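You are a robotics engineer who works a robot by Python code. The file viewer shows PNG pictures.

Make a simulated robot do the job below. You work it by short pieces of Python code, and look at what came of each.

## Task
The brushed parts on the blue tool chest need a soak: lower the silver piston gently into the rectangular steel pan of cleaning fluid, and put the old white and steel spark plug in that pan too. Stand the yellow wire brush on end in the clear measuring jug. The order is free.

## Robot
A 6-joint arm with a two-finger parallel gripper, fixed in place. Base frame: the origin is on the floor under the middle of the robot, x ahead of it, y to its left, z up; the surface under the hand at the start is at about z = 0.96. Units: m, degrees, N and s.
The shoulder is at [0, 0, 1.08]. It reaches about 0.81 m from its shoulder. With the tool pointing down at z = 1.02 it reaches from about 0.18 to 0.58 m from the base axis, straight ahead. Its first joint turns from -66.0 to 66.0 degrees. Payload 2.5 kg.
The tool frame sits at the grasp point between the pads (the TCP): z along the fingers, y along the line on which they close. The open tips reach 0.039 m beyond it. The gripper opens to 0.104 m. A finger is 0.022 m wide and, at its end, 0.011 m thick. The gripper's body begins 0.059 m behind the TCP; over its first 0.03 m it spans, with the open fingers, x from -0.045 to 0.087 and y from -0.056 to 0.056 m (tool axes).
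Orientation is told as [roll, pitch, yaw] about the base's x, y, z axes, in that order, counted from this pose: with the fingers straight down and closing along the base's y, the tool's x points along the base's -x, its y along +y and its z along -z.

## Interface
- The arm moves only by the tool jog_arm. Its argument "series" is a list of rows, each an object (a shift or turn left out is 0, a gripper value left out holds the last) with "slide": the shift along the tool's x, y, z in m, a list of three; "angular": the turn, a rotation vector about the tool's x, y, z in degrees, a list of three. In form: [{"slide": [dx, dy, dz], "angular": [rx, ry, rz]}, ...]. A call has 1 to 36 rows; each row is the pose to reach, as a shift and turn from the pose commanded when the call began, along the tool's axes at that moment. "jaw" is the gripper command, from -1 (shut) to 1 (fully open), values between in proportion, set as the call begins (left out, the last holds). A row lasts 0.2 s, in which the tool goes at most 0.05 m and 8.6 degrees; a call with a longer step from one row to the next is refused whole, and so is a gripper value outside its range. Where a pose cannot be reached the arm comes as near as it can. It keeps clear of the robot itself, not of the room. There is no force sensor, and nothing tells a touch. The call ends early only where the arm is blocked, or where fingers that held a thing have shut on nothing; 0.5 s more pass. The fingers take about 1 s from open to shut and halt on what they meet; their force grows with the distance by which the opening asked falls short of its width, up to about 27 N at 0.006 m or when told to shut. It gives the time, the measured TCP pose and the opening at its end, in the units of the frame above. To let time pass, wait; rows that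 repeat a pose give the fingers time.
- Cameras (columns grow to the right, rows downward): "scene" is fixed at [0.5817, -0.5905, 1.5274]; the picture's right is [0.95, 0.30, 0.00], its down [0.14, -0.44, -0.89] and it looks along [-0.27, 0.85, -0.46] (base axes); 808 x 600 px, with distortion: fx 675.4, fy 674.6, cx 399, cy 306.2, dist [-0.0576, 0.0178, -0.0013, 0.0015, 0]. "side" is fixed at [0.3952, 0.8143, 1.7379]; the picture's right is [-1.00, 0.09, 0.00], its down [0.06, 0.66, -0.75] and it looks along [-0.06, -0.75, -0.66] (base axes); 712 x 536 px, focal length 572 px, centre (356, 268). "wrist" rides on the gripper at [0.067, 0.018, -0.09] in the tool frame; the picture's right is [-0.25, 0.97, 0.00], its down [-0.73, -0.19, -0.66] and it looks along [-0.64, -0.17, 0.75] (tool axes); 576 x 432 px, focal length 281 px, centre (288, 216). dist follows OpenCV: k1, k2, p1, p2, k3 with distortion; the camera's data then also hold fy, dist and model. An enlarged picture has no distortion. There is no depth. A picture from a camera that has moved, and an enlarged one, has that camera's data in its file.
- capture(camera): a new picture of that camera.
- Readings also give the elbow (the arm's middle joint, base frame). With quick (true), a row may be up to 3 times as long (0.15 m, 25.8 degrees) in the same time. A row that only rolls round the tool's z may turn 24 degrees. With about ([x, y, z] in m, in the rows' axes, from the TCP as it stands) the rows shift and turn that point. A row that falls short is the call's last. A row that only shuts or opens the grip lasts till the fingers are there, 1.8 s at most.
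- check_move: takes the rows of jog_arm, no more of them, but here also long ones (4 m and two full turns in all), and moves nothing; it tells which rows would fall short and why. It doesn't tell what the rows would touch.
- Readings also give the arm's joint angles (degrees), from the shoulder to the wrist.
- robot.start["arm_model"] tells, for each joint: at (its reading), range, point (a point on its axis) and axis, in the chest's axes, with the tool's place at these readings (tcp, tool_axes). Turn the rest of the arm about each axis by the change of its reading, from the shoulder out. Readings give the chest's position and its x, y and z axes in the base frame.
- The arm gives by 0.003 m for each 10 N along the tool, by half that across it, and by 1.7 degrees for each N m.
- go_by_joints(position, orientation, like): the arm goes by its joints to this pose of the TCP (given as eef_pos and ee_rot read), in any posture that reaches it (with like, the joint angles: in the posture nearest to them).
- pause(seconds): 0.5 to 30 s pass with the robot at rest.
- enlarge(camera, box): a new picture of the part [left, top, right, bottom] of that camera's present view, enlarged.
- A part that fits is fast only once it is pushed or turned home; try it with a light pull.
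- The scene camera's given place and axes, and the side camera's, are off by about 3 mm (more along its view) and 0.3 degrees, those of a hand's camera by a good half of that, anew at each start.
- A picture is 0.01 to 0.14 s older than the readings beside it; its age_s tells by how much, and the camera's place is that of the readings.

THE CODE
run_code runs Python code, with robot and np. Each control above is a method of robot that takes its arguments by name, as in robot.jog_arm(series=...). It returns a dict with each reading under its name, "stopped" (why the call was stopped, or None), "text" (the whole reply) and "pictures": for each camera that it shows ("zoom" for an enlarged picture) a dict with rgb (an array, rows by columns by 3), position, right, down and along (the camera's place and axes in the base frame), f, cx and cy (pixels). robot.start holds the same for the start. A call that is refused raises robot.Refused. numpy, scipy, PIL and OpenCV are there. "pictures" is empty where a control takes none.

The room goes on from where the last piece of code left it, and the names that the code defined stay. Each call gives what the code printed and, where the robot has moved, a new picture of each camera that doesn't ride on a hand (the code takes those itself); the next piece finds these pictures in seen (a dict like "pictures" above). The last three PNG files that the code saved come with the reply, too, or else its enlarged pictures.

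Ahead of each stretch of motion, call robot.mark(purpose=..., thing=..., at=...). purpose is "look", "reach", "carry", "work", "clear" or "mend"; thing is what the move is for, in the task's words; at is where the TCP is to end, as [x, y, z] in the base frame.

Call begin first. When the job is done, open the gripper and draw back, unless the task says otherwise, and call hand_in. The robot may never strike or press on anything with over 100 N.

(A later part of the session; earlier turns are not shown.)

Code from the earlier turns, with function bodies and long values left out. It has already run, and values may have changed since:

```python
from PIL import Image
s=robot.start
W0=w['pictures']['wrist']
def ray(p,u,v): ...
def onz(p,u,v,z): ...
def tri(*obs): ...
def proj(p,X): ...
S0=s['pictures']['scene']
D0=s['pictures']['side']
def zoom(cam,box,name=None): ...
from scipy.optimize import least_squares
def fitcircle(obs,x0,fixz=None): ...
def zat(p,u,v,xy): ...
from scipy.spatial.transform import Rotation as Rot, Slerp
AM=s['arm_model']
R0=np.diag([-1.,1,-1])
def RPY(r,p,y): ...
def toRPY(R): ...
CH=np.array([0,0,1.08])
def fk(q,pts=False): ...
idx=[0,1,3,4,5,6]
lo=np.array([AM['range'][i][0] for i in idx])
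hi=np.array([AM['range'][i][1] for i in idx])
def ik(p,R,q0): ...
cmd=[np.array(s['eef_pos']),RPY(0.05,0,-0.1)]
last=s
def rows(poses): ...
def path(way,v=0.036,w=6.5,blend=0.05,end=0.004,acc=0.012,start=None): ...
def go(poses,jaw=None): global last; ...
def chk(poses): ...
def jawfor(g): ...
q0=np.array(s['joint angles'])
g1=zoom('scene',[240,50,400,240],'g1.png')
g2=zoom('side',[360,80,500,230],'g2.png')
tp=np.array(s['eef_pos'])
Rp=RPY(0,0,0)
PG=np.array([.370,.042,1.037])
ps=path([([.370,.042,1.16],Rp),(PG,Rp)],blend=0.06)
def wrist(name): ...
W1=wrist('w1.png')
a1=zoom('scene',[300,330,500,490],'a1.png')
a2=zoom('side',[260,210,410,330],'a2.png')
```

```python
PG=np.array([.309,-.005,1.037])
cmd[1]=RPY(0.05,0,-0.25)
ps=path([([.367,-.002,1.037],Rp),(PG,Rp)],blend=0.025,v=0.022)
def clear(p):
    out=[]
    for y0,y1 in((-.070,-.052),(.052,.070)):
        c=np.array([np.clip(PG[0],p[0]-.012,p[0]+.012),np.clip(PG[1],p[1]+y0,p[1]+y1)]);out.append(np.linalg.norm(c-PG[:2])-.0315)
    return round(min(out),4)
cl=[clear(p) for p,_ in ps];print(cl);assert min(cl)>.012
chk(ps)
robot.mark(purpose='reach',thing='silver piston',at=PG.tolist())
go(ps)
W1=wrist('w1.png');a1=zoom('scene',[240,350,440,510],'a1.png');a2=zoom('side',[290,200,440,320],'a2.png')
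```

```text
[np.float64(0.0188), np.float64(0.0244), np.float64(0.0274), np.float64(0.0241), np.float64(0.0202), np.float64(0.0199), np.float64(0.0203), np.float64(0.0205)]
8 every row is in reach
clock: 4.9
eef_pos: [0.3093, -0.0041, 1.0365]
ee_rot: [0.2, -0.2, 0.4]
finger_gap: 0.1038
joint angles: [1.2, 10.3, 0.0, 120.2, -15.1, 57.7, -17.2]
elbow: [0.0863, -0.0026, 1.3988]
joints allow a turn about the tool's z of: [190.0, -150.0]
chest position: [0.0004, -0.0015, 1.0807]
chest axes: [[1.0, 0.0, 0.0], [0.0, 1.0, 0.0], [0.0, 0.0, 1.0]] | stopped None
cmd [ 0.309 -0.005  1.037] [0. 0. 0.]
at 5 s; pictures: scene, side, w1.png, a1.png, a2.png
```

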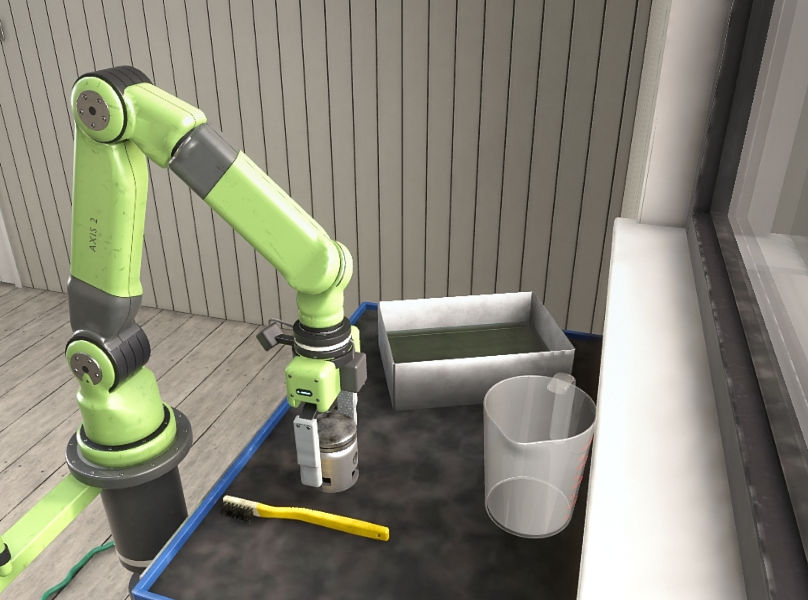

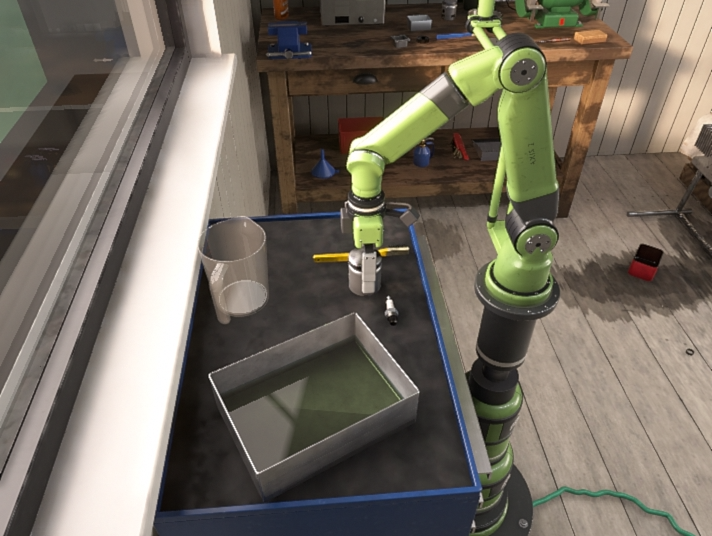

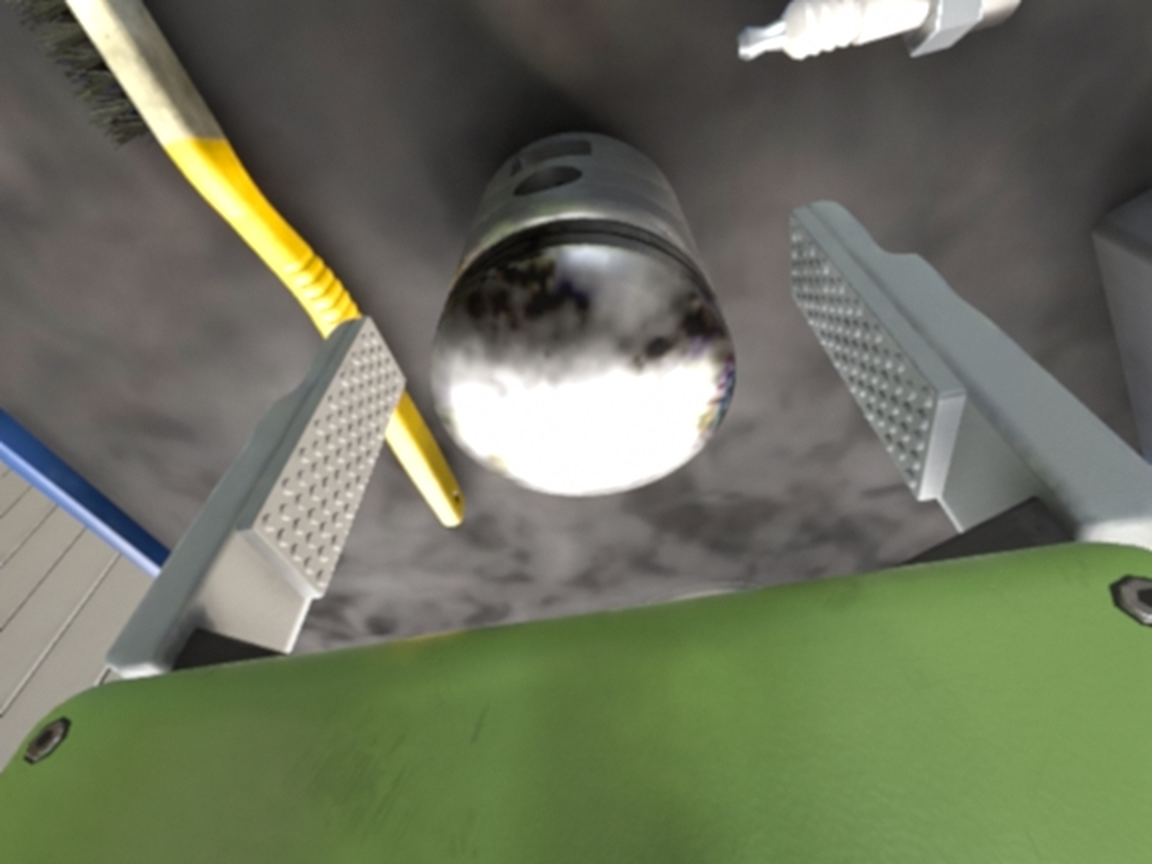

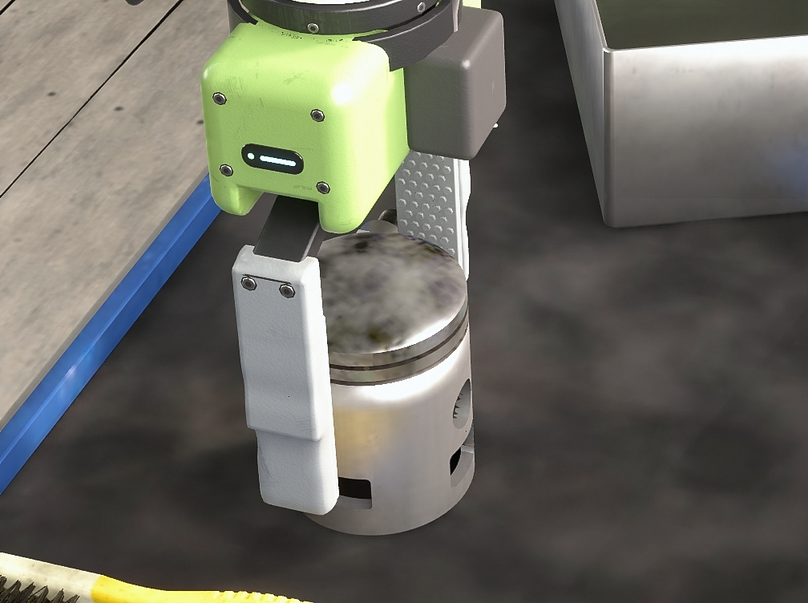

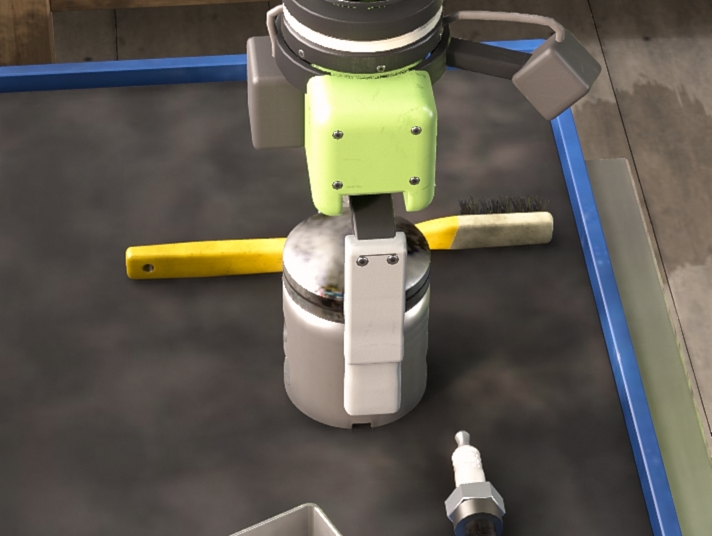

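```python
fc=fitcircle([(W1,[(216,190),(228,145),(260,123),(292,118),(335,131),(360,160),(367,187),(350,225),(295,248),(240,231)])],[.31,0,1.035,.03],fixz=1.0355);print(fc)
assert np.linalg.norm(fc[0][:2]-np.array(last['eef_pos'])[:2])<.005
go([tuple(cmd)],jaw=-1)
W2=wrist('w2.png');c1=zoom('scene',[240,350,440,510],'a1.png');c2=zoom('side',[290,200,440,320],'a2.png')
```

```text
(array([ 0.3078, -0.004 ,  1.0346,  0.031 ]), np.float64(0.001075689366764769))
clock: 6.3
eef_pos: [0.3092, -0.0037, 1.0363]
ee_rot: [0.1, -0.2, 0.4]
finger_gap: 0.0622
joint angles: [1.0, 10.3, 0.0, 120.2, -15.2, 57.6, -16.9]
elbow: [0.0863, -0.0026, 1.3988]
joints allow a turn about the tool's z of: [190.0, -150.0]
chest position: [0.0004, -0.0015, 1.0807]
chest axes: [[1.0, 0.0, 0.0], [0.0, 1.0, 0.0], [0.0, 0.0, 1.0]] | stopped None
cmd [ 0.309 -0.005  1.037] [0. 0. 0.]
at 6 s; pictures: scene, side, w2.png, a1.png, a2.png
```

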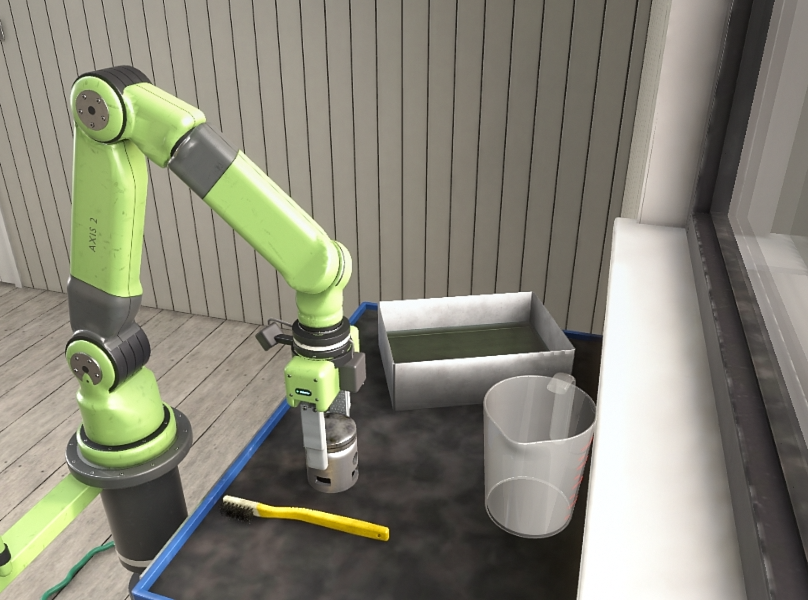

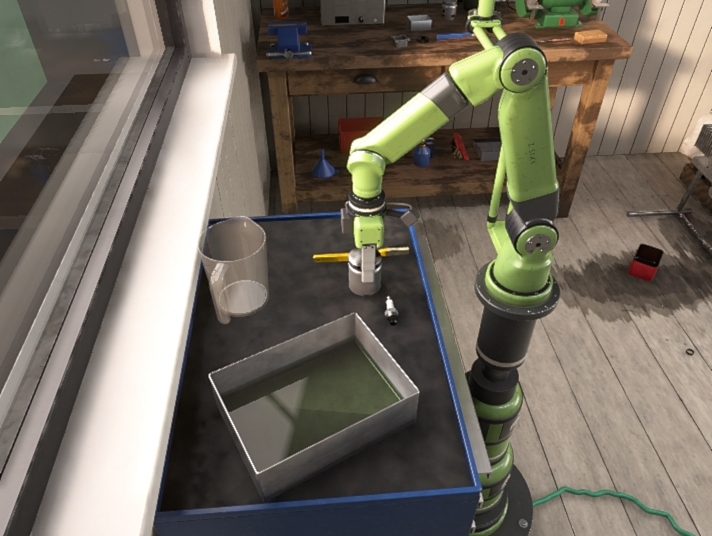

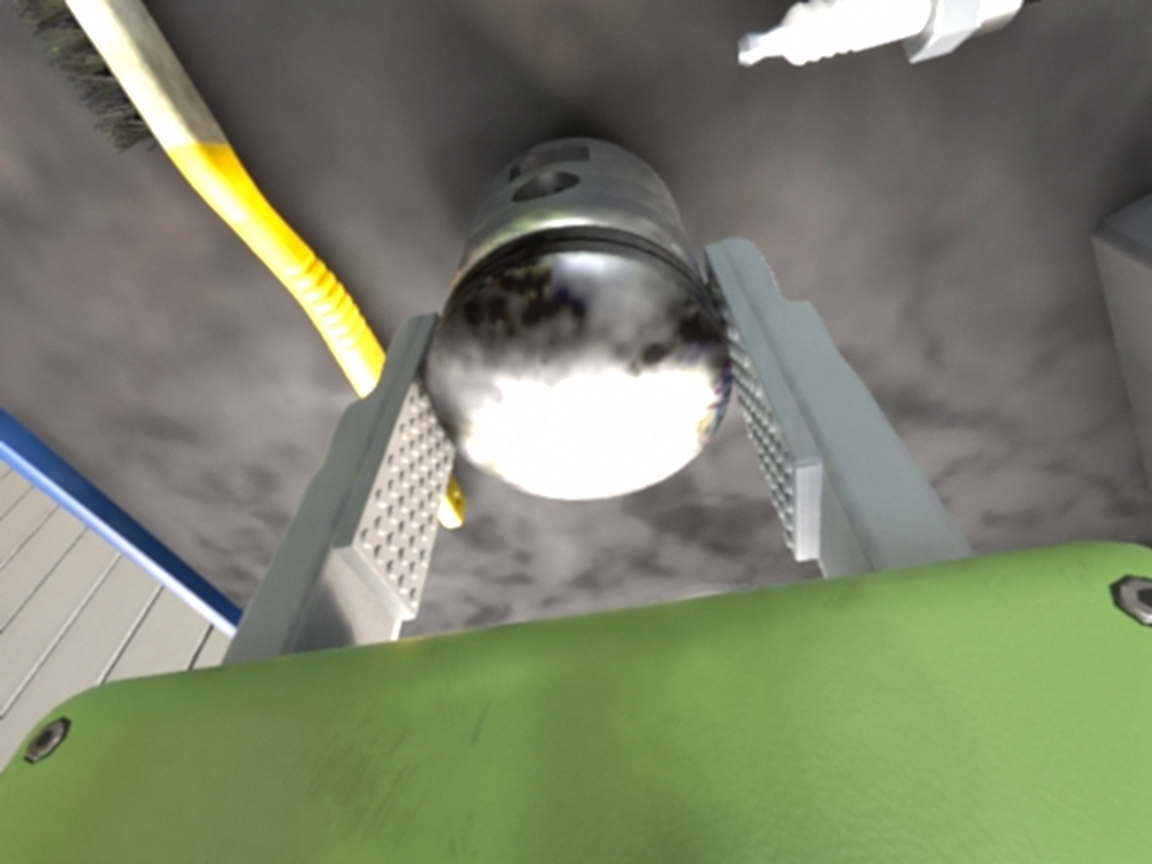

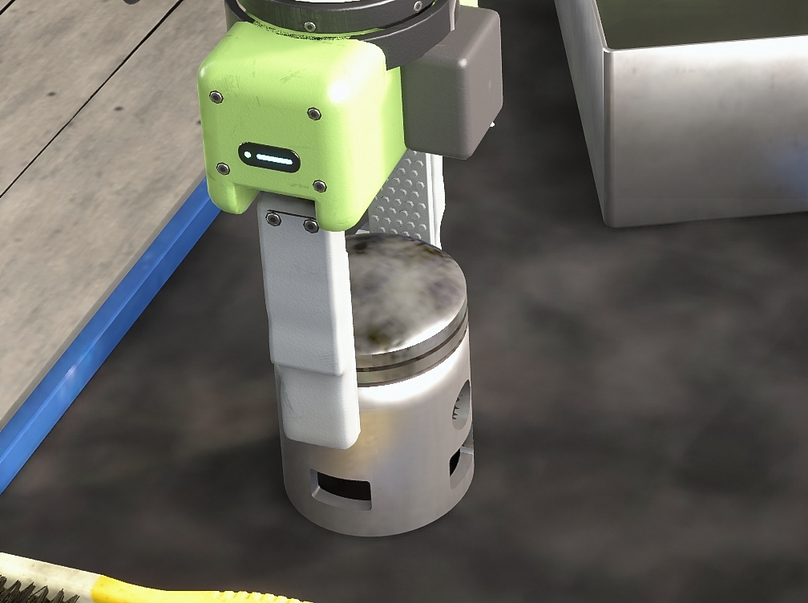

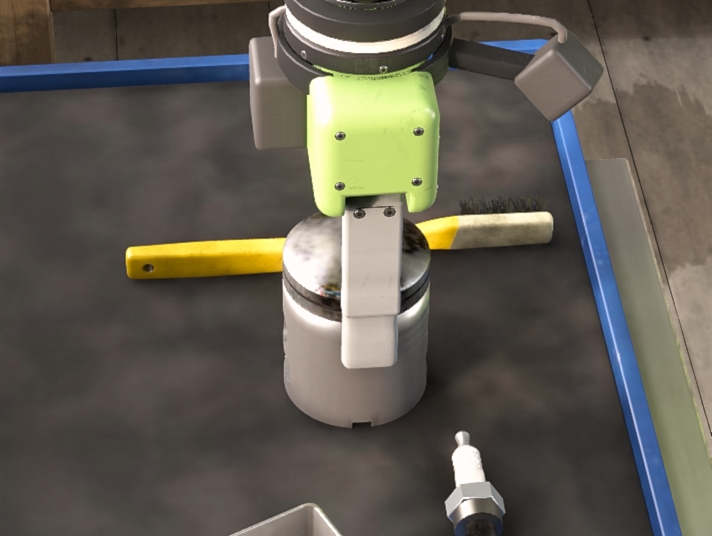

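```python
def ony(p,u,v,y):
    o,d=ray(p,u,v);return o+d*(y-o[1])/d[1]
print('open',ony(a1,295,510,-.004-.063),ony(a2,372,414,-.004+.063))
print('62',ony(c1,318,445,-.004-.042),ony(c2,369,367,-.004+.042))
print('wrist',ony(W1,395,105.5,-.004+.052),ony(W2,353,124.5,-.004+.031))
Rq=RPY(0,0,25);PP=np.array([.437,.290,1.039])
ps=path([([.312,.0,1.150],Rp),([.375,.15,1.155],RPY(0,0,13)),([PP[0],PP[1],1.150],Rq),([PP[0],PP[1],1.122],Rq)],blend=0.04,v=0.03,acc=0.008)
print([np.round(p,3) for p,_ in ps]);chk(ps)
robot.mark(purpose='carry',thing='silver piston',at=PP.tolist())
go(ps)
W3=wrist('w3.png');c1=zoom('scene',[365,200,605,420],'a1.png');c2=zoom('side',[195,270,435,510],'a2.png')
```

```text
open [ 0.3096 -0.067   0.9983] [0.307  0.059  1.0025]
62 [ 0.3083 -0.046   1.0059] [0.3062 0.038  1.0095]
wrist [0.2983 0.048  0.9974] [0.2986 0.027  1.007 ]
[array([ 0.309, -0.005,  1.045]), array([ 0.31 , -0.004,  1.059]), array([ 0.31 , -0.003,  1.082]), array([ 0.311, -0.002,  1.11 ]), array([0.314, 0.004, 1.134]), array([0.32 , 0.019, 1.147]), array([0.33 , 0.043, 1.151]), array([0.341, 0.069, 1.152]), array([0.352, 0.096, 1.153]), array([0.363, 0.122, 1.154]), array([0.375, 0.149, 1.154]), array([0.386, 0.175, 1.154]), array([0.398, 0.201, 1.153]), array([0.409, 0.228, 1.152]), array([0.421, 0.254, 1.151]), array([0.43 , 0.274, 1.146]), array([0.434, 0.283, 1.138]), array([0.436, 0.287, 1.131]), array([0.436, 0.289, 1.125]), array([0.437, 0.29 , 1.122])]
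20 every row is in reach
clock: 10.6
eef_pos: [0.4357, 0.2898, 1.1229]
ee_rot: [0.0, 0.1, 24.9]
finger_gap: 0.0622
joint angles: [-33.7, 46.0, 0.0, 41.0, -37.7, 114.0, -28.7]
elbow: [0.2125, 0.1418, 1.2895]
joints allow a turn about the tool's z of: [200.0, -140.0]
chest position: [0.0004, -0.0015, 1.0807]
chest axes: [[1.0, 0.0, 0.0], [0.0, 1.0, 0.0], [0.0, 0.0, 1.0]] | stopped None
cmd [0.437 0.29  1.122] [ 0.  0. 25.]
at 11 s; pictures: scene, side, w3.png, a1.png, a2.png
```

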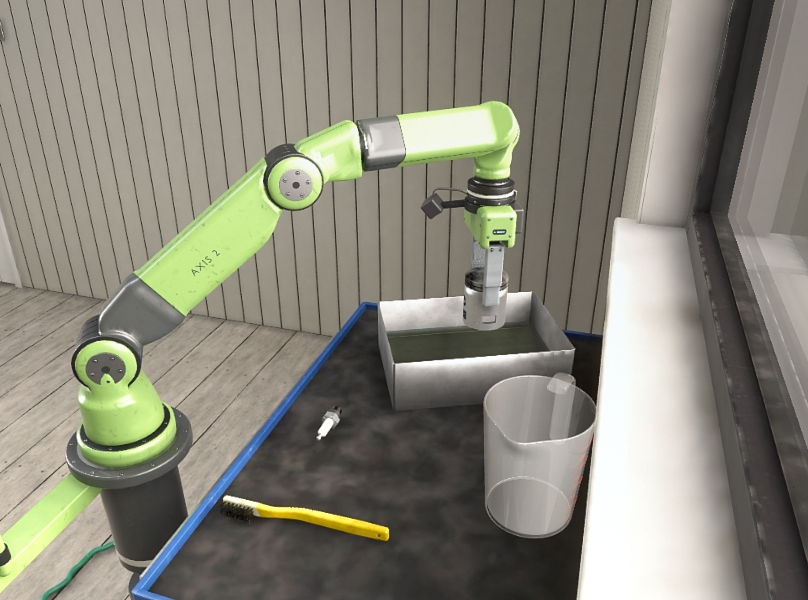

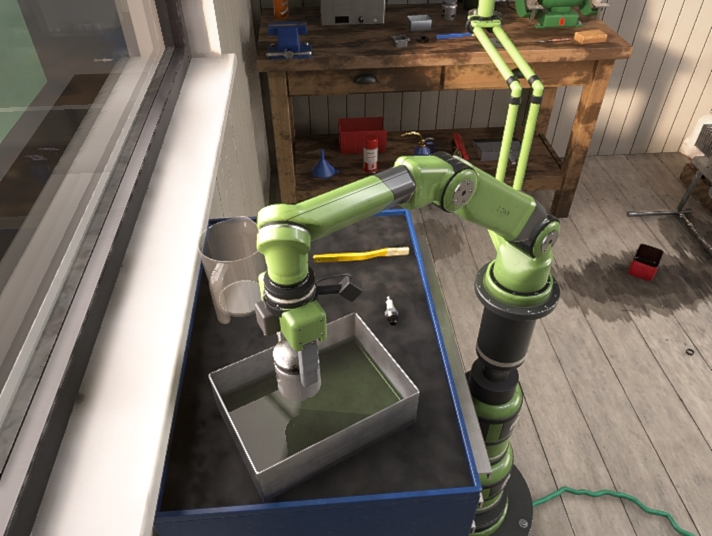

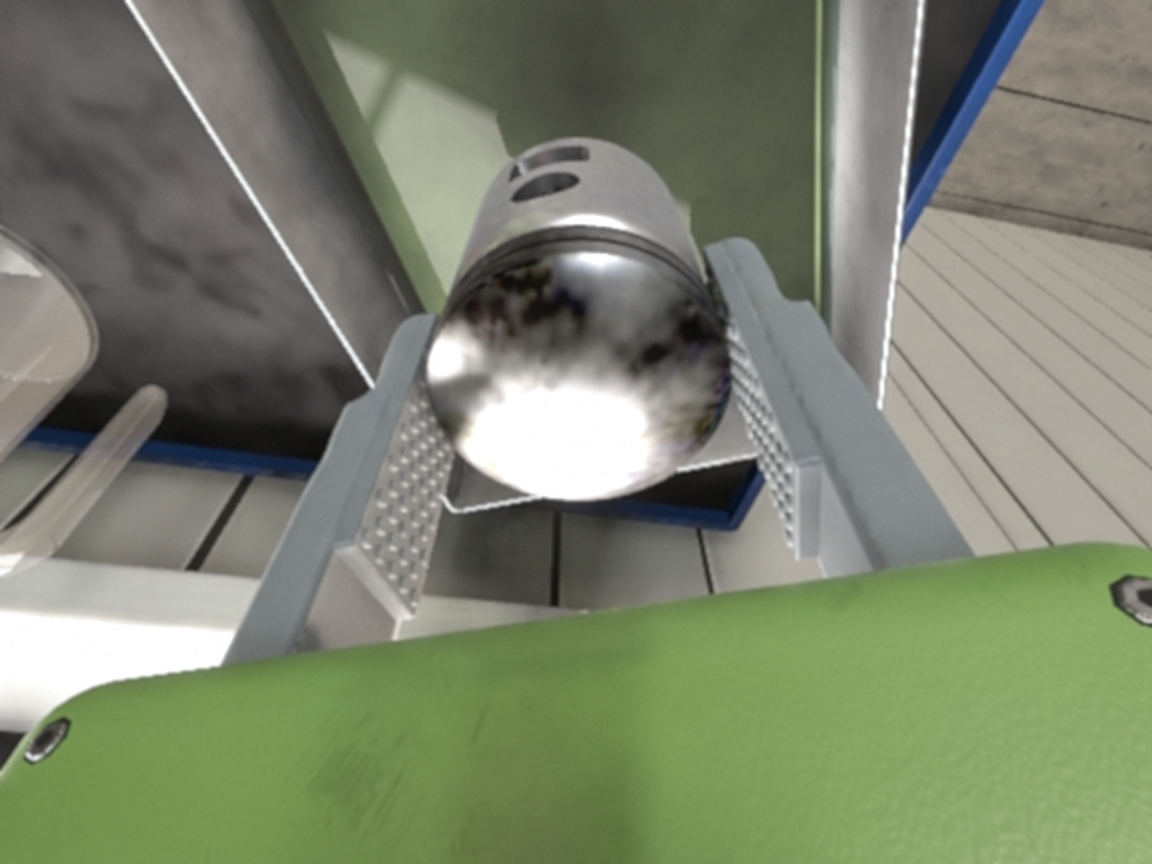

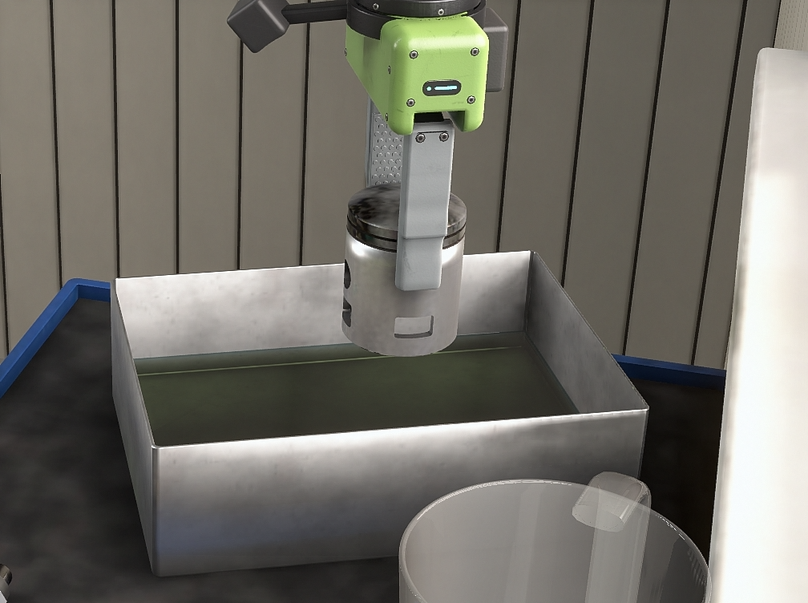

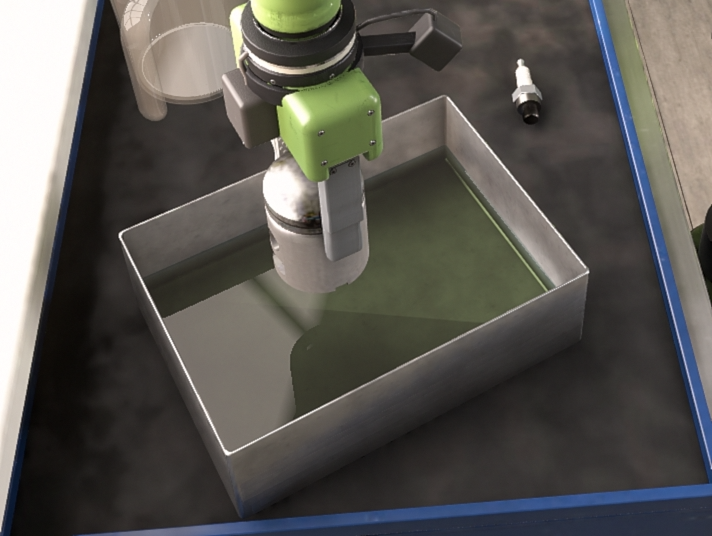

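```python
PP=np.array([.437,.290,1.0372])
ps=path([(PP,Rq)],v=0.010,end=0.0012,acc=0.004)
print([round(p[2],4) for p,_ in ps])
robot.mark(purpose='carry',thing='silver piston',at=PP.tolist())
go(ps)
W4=wrist('w3.png');c1=zoom('scene',[365,200,605,420],'a1.png');c2=zoom('side',[230,330,380,460],'a2.png')
```

```text
[np.float64(1.1162), np.float64(1.107), np.float64(1.0973), np.float64(1.0876), np.float64(1.0778), np.float64(1.0681), np.float64(1.0583), np.float64(1.0499), np.float64(1.0445), np.float64(1.041), np.float64(1.0387), np.float64(1.0372)]
clock: 13.3
eef_pos: [0.437, 0.2905, 1.0408]
ee_rot: [0.1, -0.2, 25.3]
finger_gap: 0.0622
joint angles: [-33.7, 45.8, 0.0, 58.8, -26.3, 89.7, -18.2]
elbow: [0.2131, 0.1419, 1.2916]
joints allow a turn about the tool's z of: [190.0, -150.0]
chest position: [0.0003, -0.0015, 1.0807]
chest axes: [[1.0, 0.0, 0.0001], [0.0, 1.0, 0.0], [-0.0001, 0.0, 1.0]] | stopped None
cmd [0.437  0.29   1.0372] [ 0.  0. 25.]
at 13 s; pictures: scene, side, w3.png, a1.png, a2.png
```

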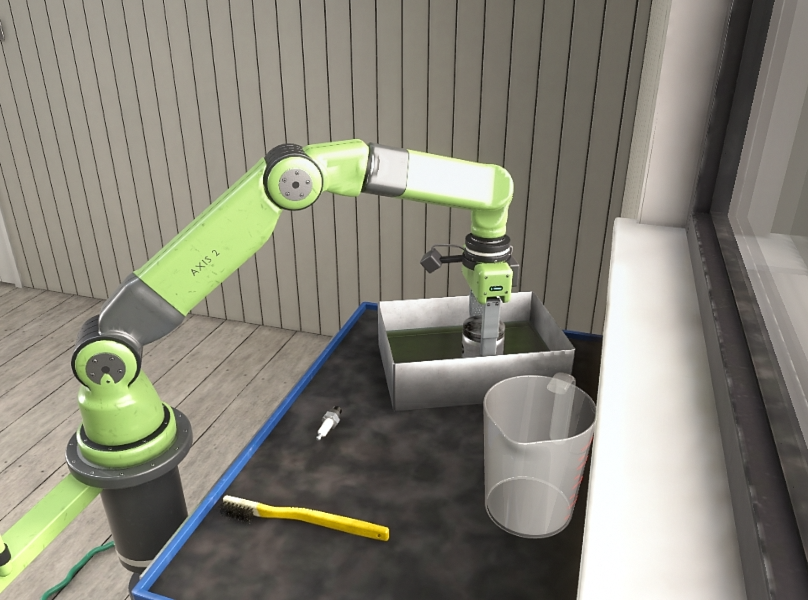

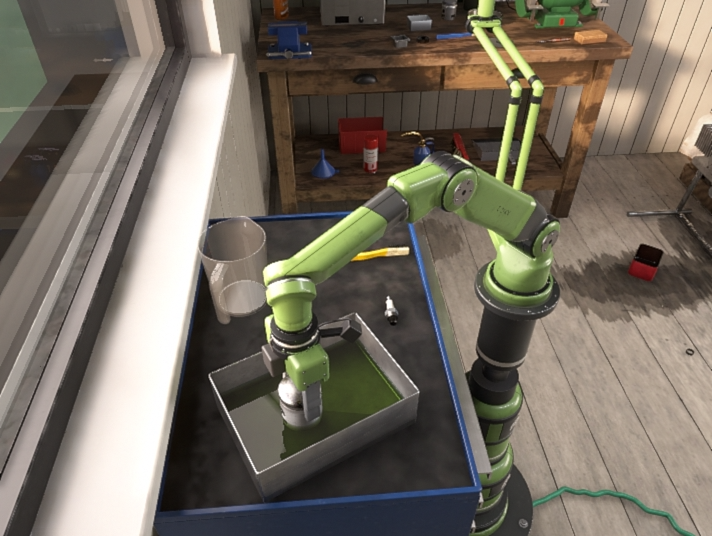

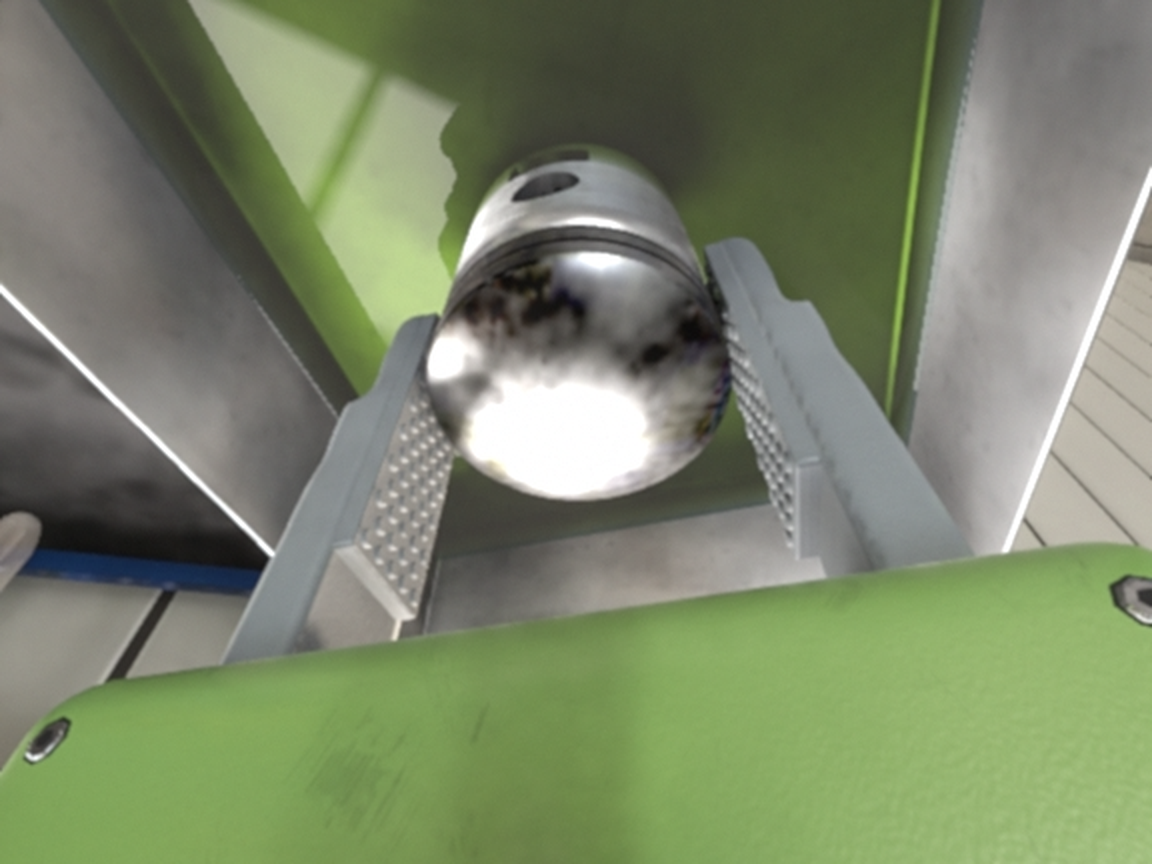

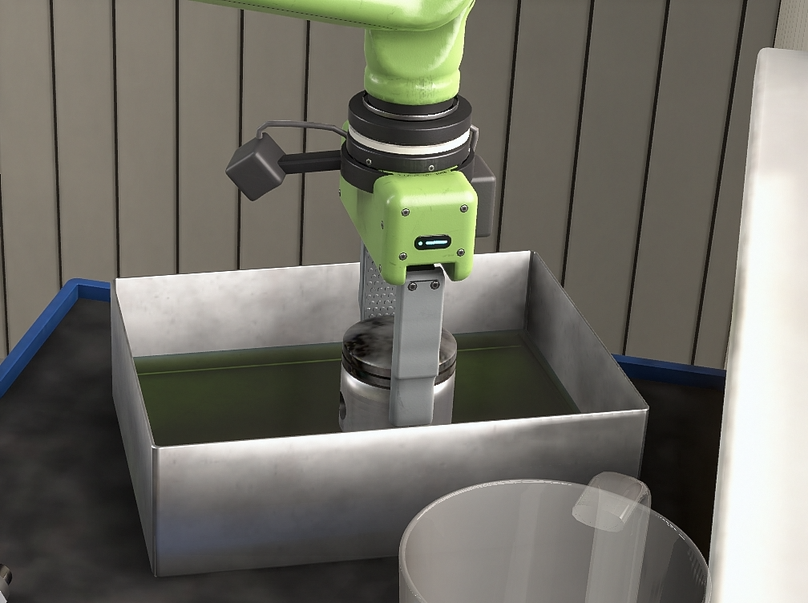

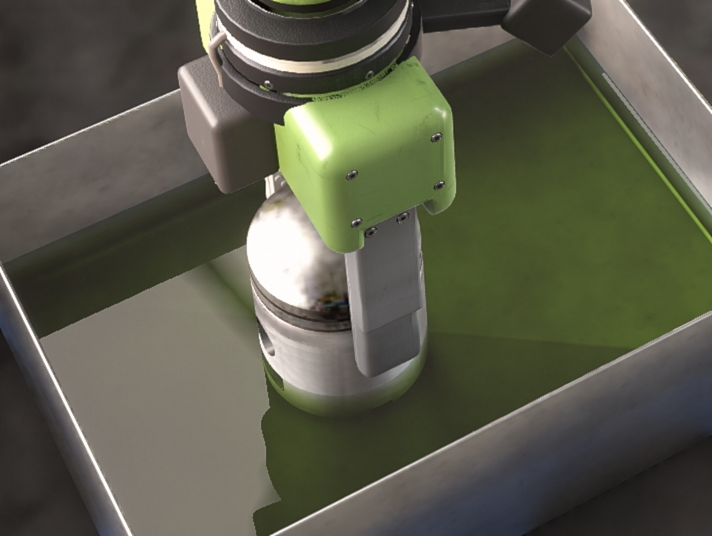

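```python
up=np.array([.425,.275,1.108])
robot.mark(purpose='clear',thing='silver piston',at=up.tolist())
go([tuple(cmd)],jaw=jawfor(.088))
ps=path([([.437,.290,1.095],Rq),(up,RPY(0,0,28))],blend=0.015,end=0.012)
go(ps)
W5=wrist('w3.png');p1=zoom('scene',[280,385,380,460],'a1.png');p2=zoom('side',[345,275,440,345],'a2.png')
```

```text
clock: 14.1
eef_pos: [0.4372, 0.2886, 1.0374]
ee_rot: [0.1, -0.1, 25.3]
finger_gap: 0.0884
joint angles: [-33.6, 45.8, 0.0, 59.4, -26.0, 88.9, -18.0]
elbow: [0.212, 0.1427, 1.2923]
joints allow a turn about the tool's z of: [190.0, -150.0]
chest position: [0.0004, -0.0015, 1.0807]
chest axes: [[1.0, 0.0, 0.0], [0.0, 1.0, 0.0], [0.0, 0.0, 1.0]] | stopped None
cmd [0.437  0.29   1.0372] [ 0.  0. 25.]
clock: 15.5
eef_pos: [0.4244, 0.2757, 1.1079]
ee_rot: [0.3, -0.3, 28.1]
finger_gap: 0.0884
joint angles: [-32.9, 39.8, 0.0, 55.9, -31.1, 101.1, -26.6]
elbow: [0.1934, 0.1245, 1.317]
joints allow a turn about the tool's z of: [200.0, -140.0]
chest position: [0.0004, -0.0015, 1.0807]
chest axes: [[1.0, 0.0, 0.0], [0.0, 1.0, 0.0], [0.0, 0.0, 1.0]] | stopped None
cmd [0.425 0.275 1.108] [ 0.  0. 28.]
at 16 s; pictures: scene, side, w3.png, a1.png, a2.png
```

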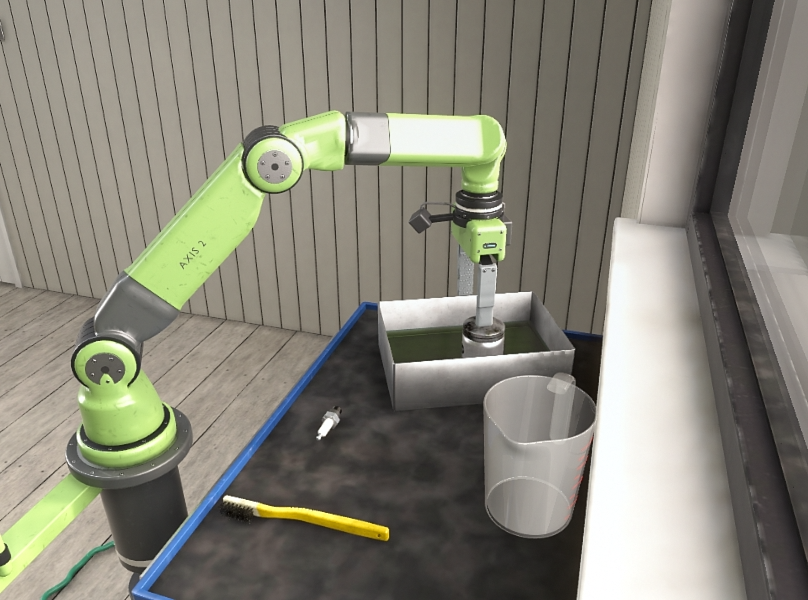

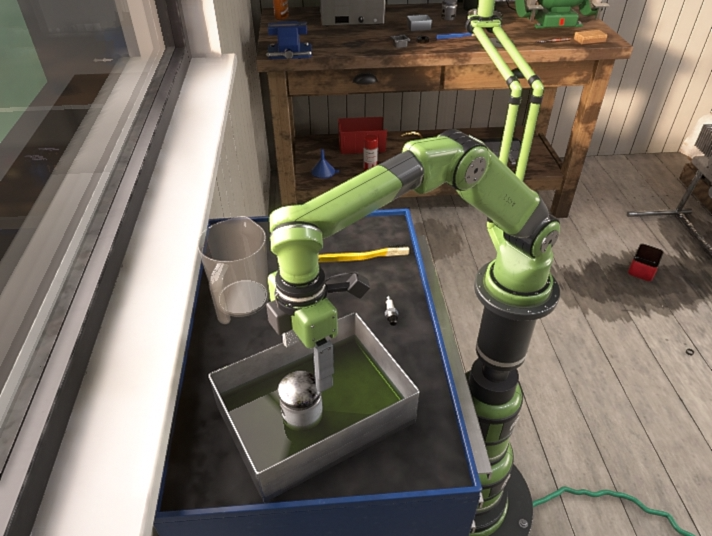

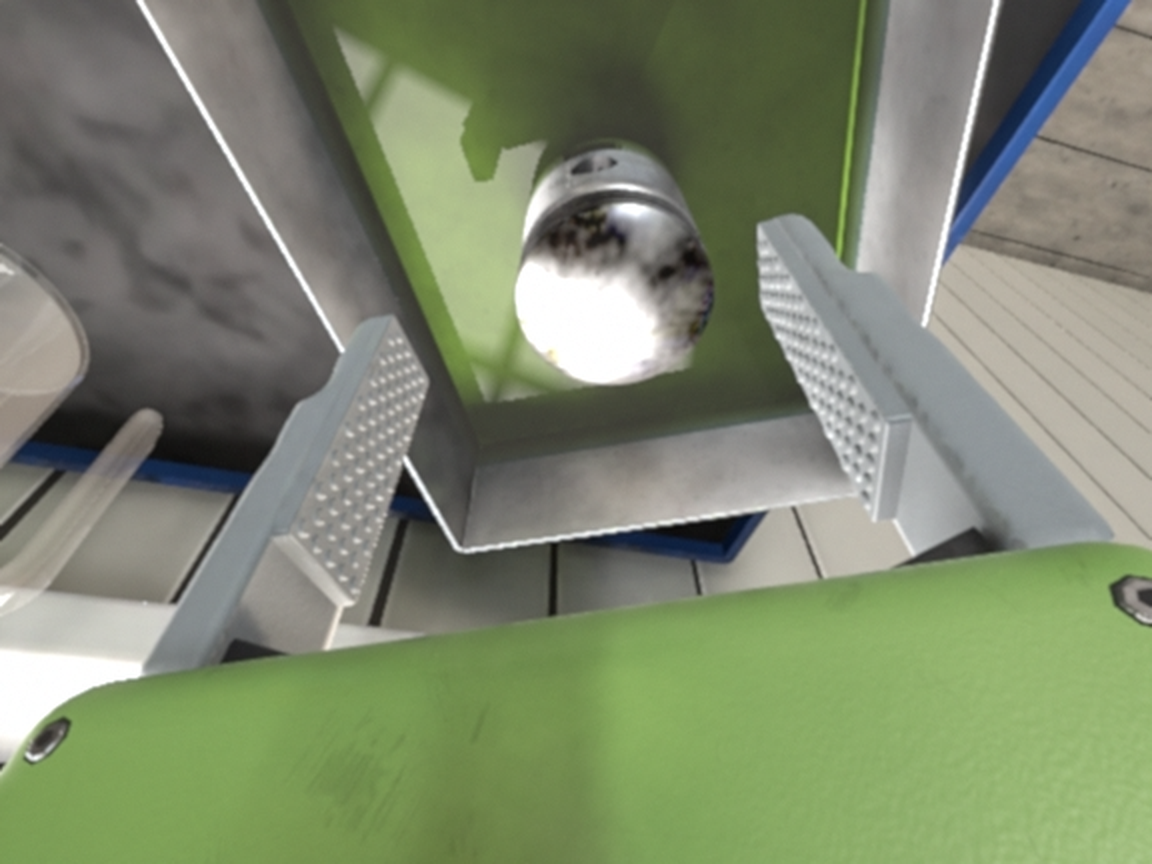

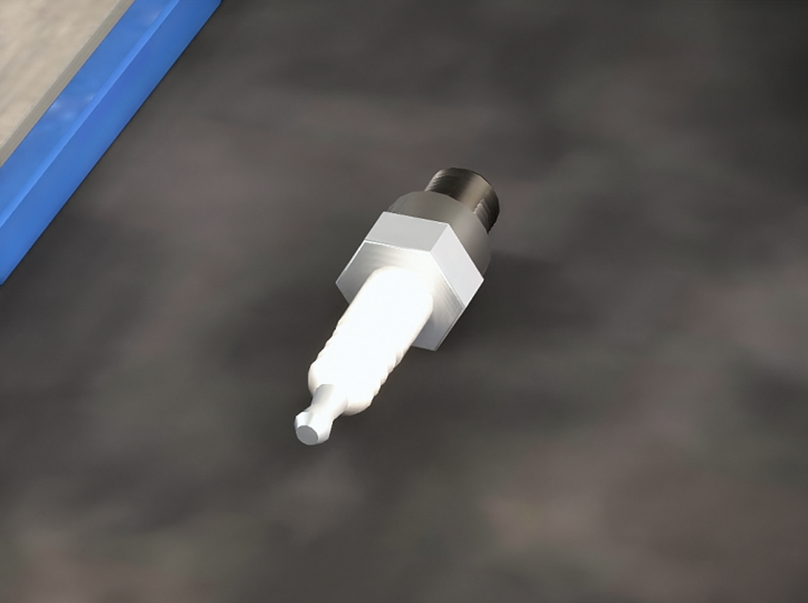

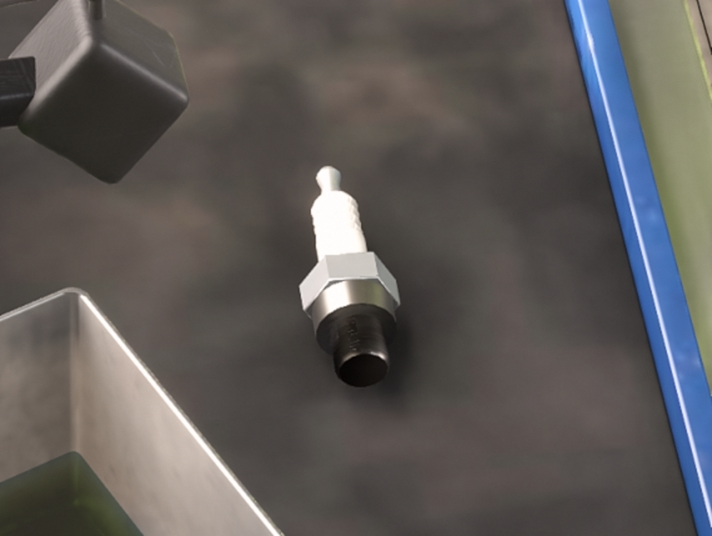

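```python
hx=[tri((p1,383,212),(p2,378,277)),tri((p1,448,224),(p2,329,279)),tri((p1,430,252),(p2,326,255)),tri((p1,365,240),(p2,374,252))]
for h in hx:print(h)
HC=np.mean([h[0] for h in hx],0);print(HC)
Rg=RPY(0,0,90);SG=np.array([.2685,HC[1],.989])
ps=path([([.285,.108,1.10],RPY(0,0,85)),([SG[0],SG[1],1.07],Rg),([SG[0],SG[1],1.028],Rg)],blend=0.03,w=7.5)
print([np.round(p,3) for p,_ in ps]);chk(ps)
robot.mark(purpose='reach',thing='old white and steel spark plug',at=SG.tolist())
go(ps,jaw=jawfor(.046))
W6=wrist('w3.png');p3=zoom('scene',[255,340,405,460],'a1.png');p4=zoom('side',[335,245,455,345],'a2.png')
```

```text
(array([0.2612, 0.0909, 0.9817]), [0.0009, 0.0009])
(array([0.2732, 0.0908, 0.982 ]), [0.0008, 0.0008])
(array([0.2731, 0.0826, 0.982 ]), [0.001, 0.001])
(array([0.2612, 0.0826, 0.9819]), [0.0011, 0.0011])
[0.2672 0.0867 0.9819]
[array([0.42 , 0.269, 1.108]), array([0.409, 0.256, 1.107]), array([0.392, 0.235, 1.106]), array([0.373, 0.213, 1.105]), array([0.355, 0.191, 1.104]), array([0.336, 0.169, 1.103]), array([0.318, 0.147, 1.102]), array([0.3  , 0.126, 1.101]), array([0.282, 0.105, 1.091]), array([0.272, 0.091, 1.07 ]), array([0.269, 0.088, 1.053]), array([0.269, 0.087, 1.041]), array([0.268, 0.087, 1.033]), array([0.268, 0.087, 1.028])]
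14 every row is in reach
clock: 18.7
eef_pos: [0.2691, 0.0873, 1.0282]
ee_rot: [0.0, -0.3, 90.4]
finger_gap: 0.0461
joint angles: [-17.8, 7.2, 0.0, 126.7, -14.0, 53.7, -87.0]
elbow: [0.0645, 0.0201, 1.403]
joints allow a turn about the tool's z of: [260.0, -80.0]
chest position: [0.0004, -0.0015, 1.0807]
chest axes: [[1.0, 0.0, 0.0], [0.0, 1.0, 0.0], [0.0, 0.0, 1.0]] | stopped None
cmd [0.2685 0.0867 1.028 ] [ 0.  0. 90.]
at 19 s; pictures: scene, side, w3.png, a1.png, a2.png
```

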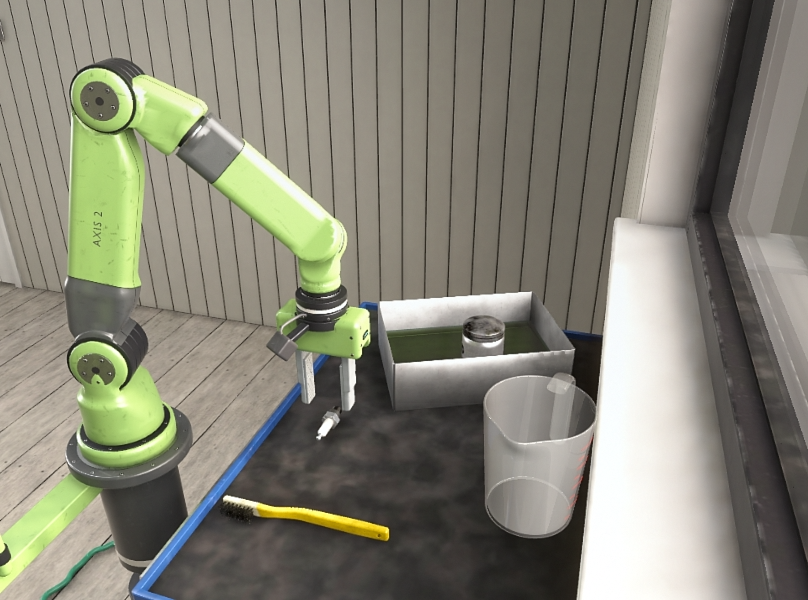

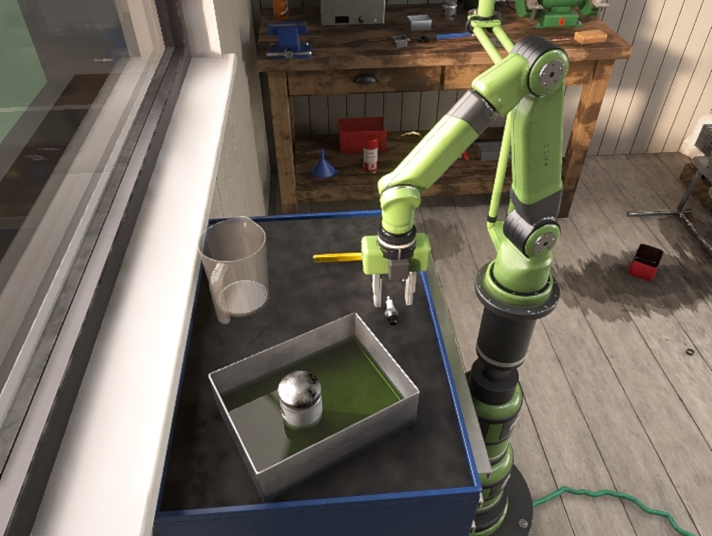

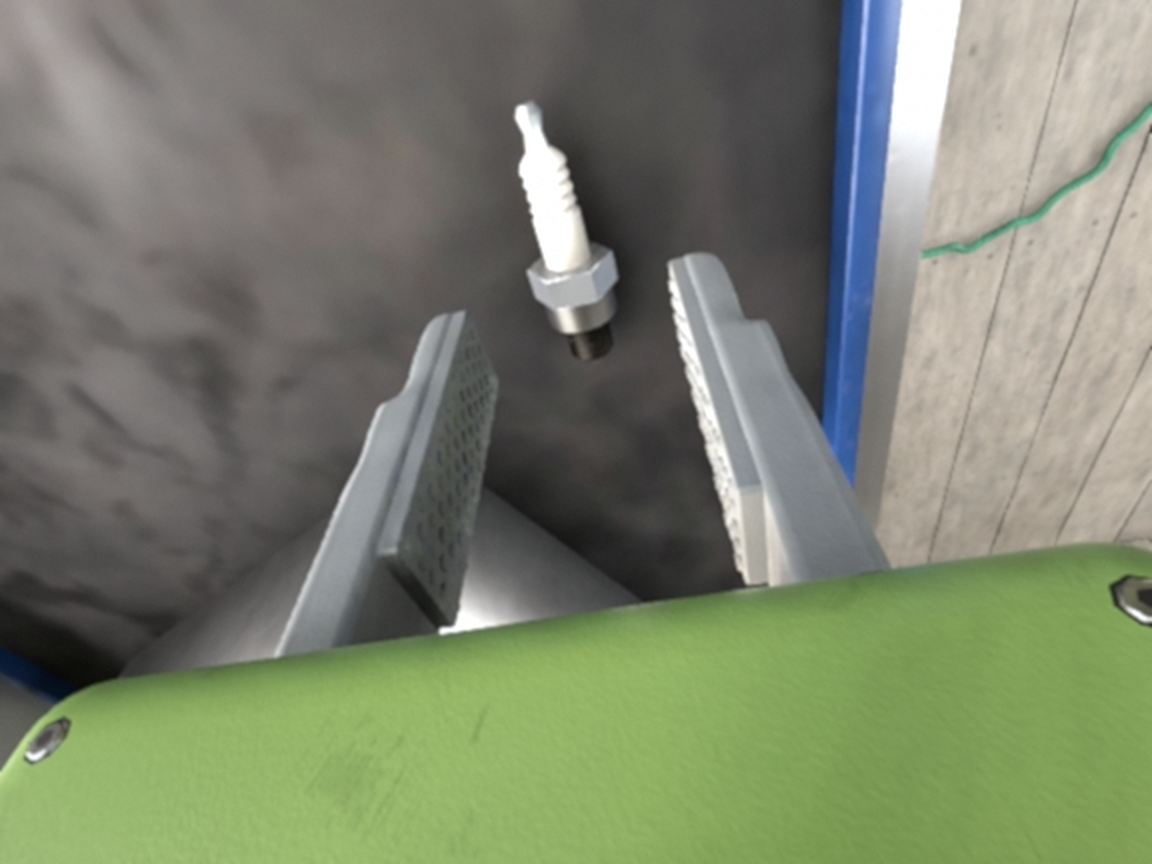

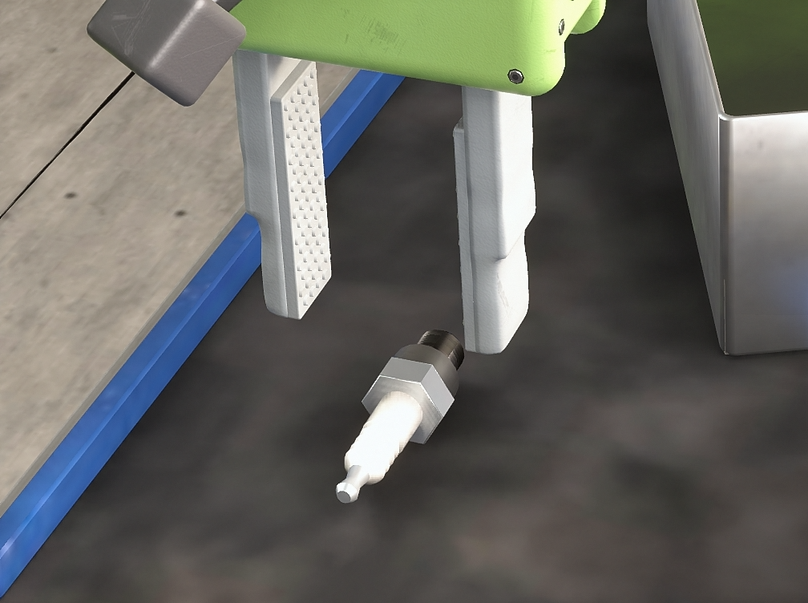

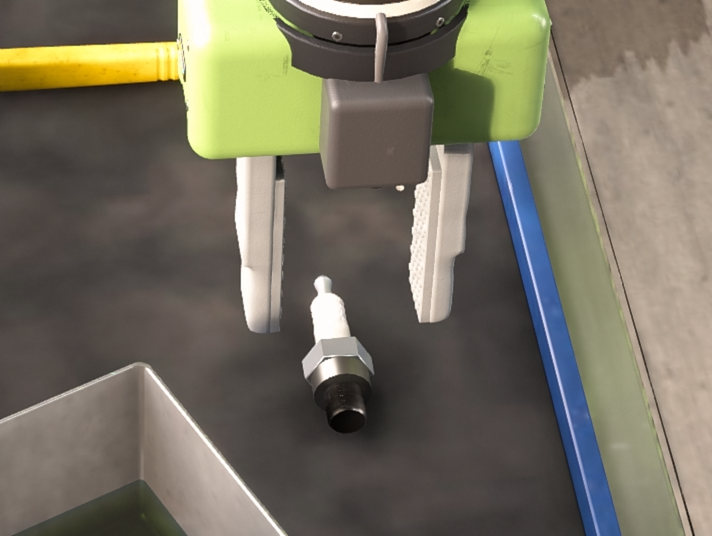

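```python
print(tri((p3,300,319),(p4,409,277),(W6,334,131)),tri((p3,331,277),(p4,419,322)),tri((p3,465,351),(W6,233,155.5)))
print('hex',onz(W6,285,146,.982),onz(W6,263.5,53,.9715),onz(W6,296,171,.9715))
def tooly(p,r,u,v,y):
    o,d=ray(p,u,v);R=RPY(*r['ee_rot']);o=R.T@(o-np.array(r['eef_pos']));d=R.T@d;return o+d*(y-o[1])/d[1], o+d*(.011-o[0])/d[0]
print(tooly(W6,last,233,155.5,-.023),tooly(W0,s,185,159,-.052))
print(tooly(W6,last,334,131,.023)[1],tooly(W0,s,395,105.5,.052)[1],tooly(W0,s,378.5,112,.044)[1],tooly(W0,s,353,124.5,.031)[1])
```

```text
(array([0.2437, 0.0742, 1.0015]), [0.0003, 0.0021, 0.0019]) (array([0.2423, 0.0958, 1.0009]), [0.001, 0.001]) (array([0.292 , 0.0731, 1.0028]), [0.0003, 0.0003])
hex [0.2708 0.085  0.982 ] [0.27   0.0427 0.9715] [0.27   0.1079 0.9715]
(array([ 0.0142, -0.023 ,  0.0252]), array([ 0.011 , -0.0254,  0.032 ])) (array([ 0.0115, -0.052 ,  0.0375]), array([ 0.011 , -0.0526,  0.0386]))
[0.011  0.0239 0.0319] [0.011  0.0538 0.041 ] [0.011  0.0457 0.0383] [0.011  0.0328 0.0319]
at 19 s; pictures: none, as the robot has not moved
```

```python
SG=np.array([.2687,.0868,.9875])
ps=path([(SG,Rg)],v=0.018,end=0.002)
robot.mark(purpose='reach',thing='old white and steel spark plug',at=SG.tolist())
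go(ps,jaw=jawfor(.037))
W7=wrist('w3.png');p3=zoom('scene',[255,340,405,460],'a1.png');p4=zoom('side',[335,245,455,345],'a2.png')
```

```text
clock: 20.2
eef_pos: [0.2689, 0.0862, 0.987]
ee_rot: [0.0, -0.2, 90.4]
finger_gap: 0.0371
joint angles: [-17.8, 12.6, 0.0, 130.7, -10.8, 42.6, -83.8]
elbow: [0.0942, 0.0268, 1.3967]
joints allow a turn about the tool's z of: [250.0, -90.0]
chest position: [0.0004, -0.0015, 1.0807]
chest axes: [[1.0, 0.0, 0.0], [0.0, 1.0, 0.0], [0.0, 0.0, 1.0]] | stopped None
cmd [0.2687 0.0868 0.9875] [ 0.  0. 90.]
at 20 s; pictures: scene, side, w3.png, a1.png, a2.png
```

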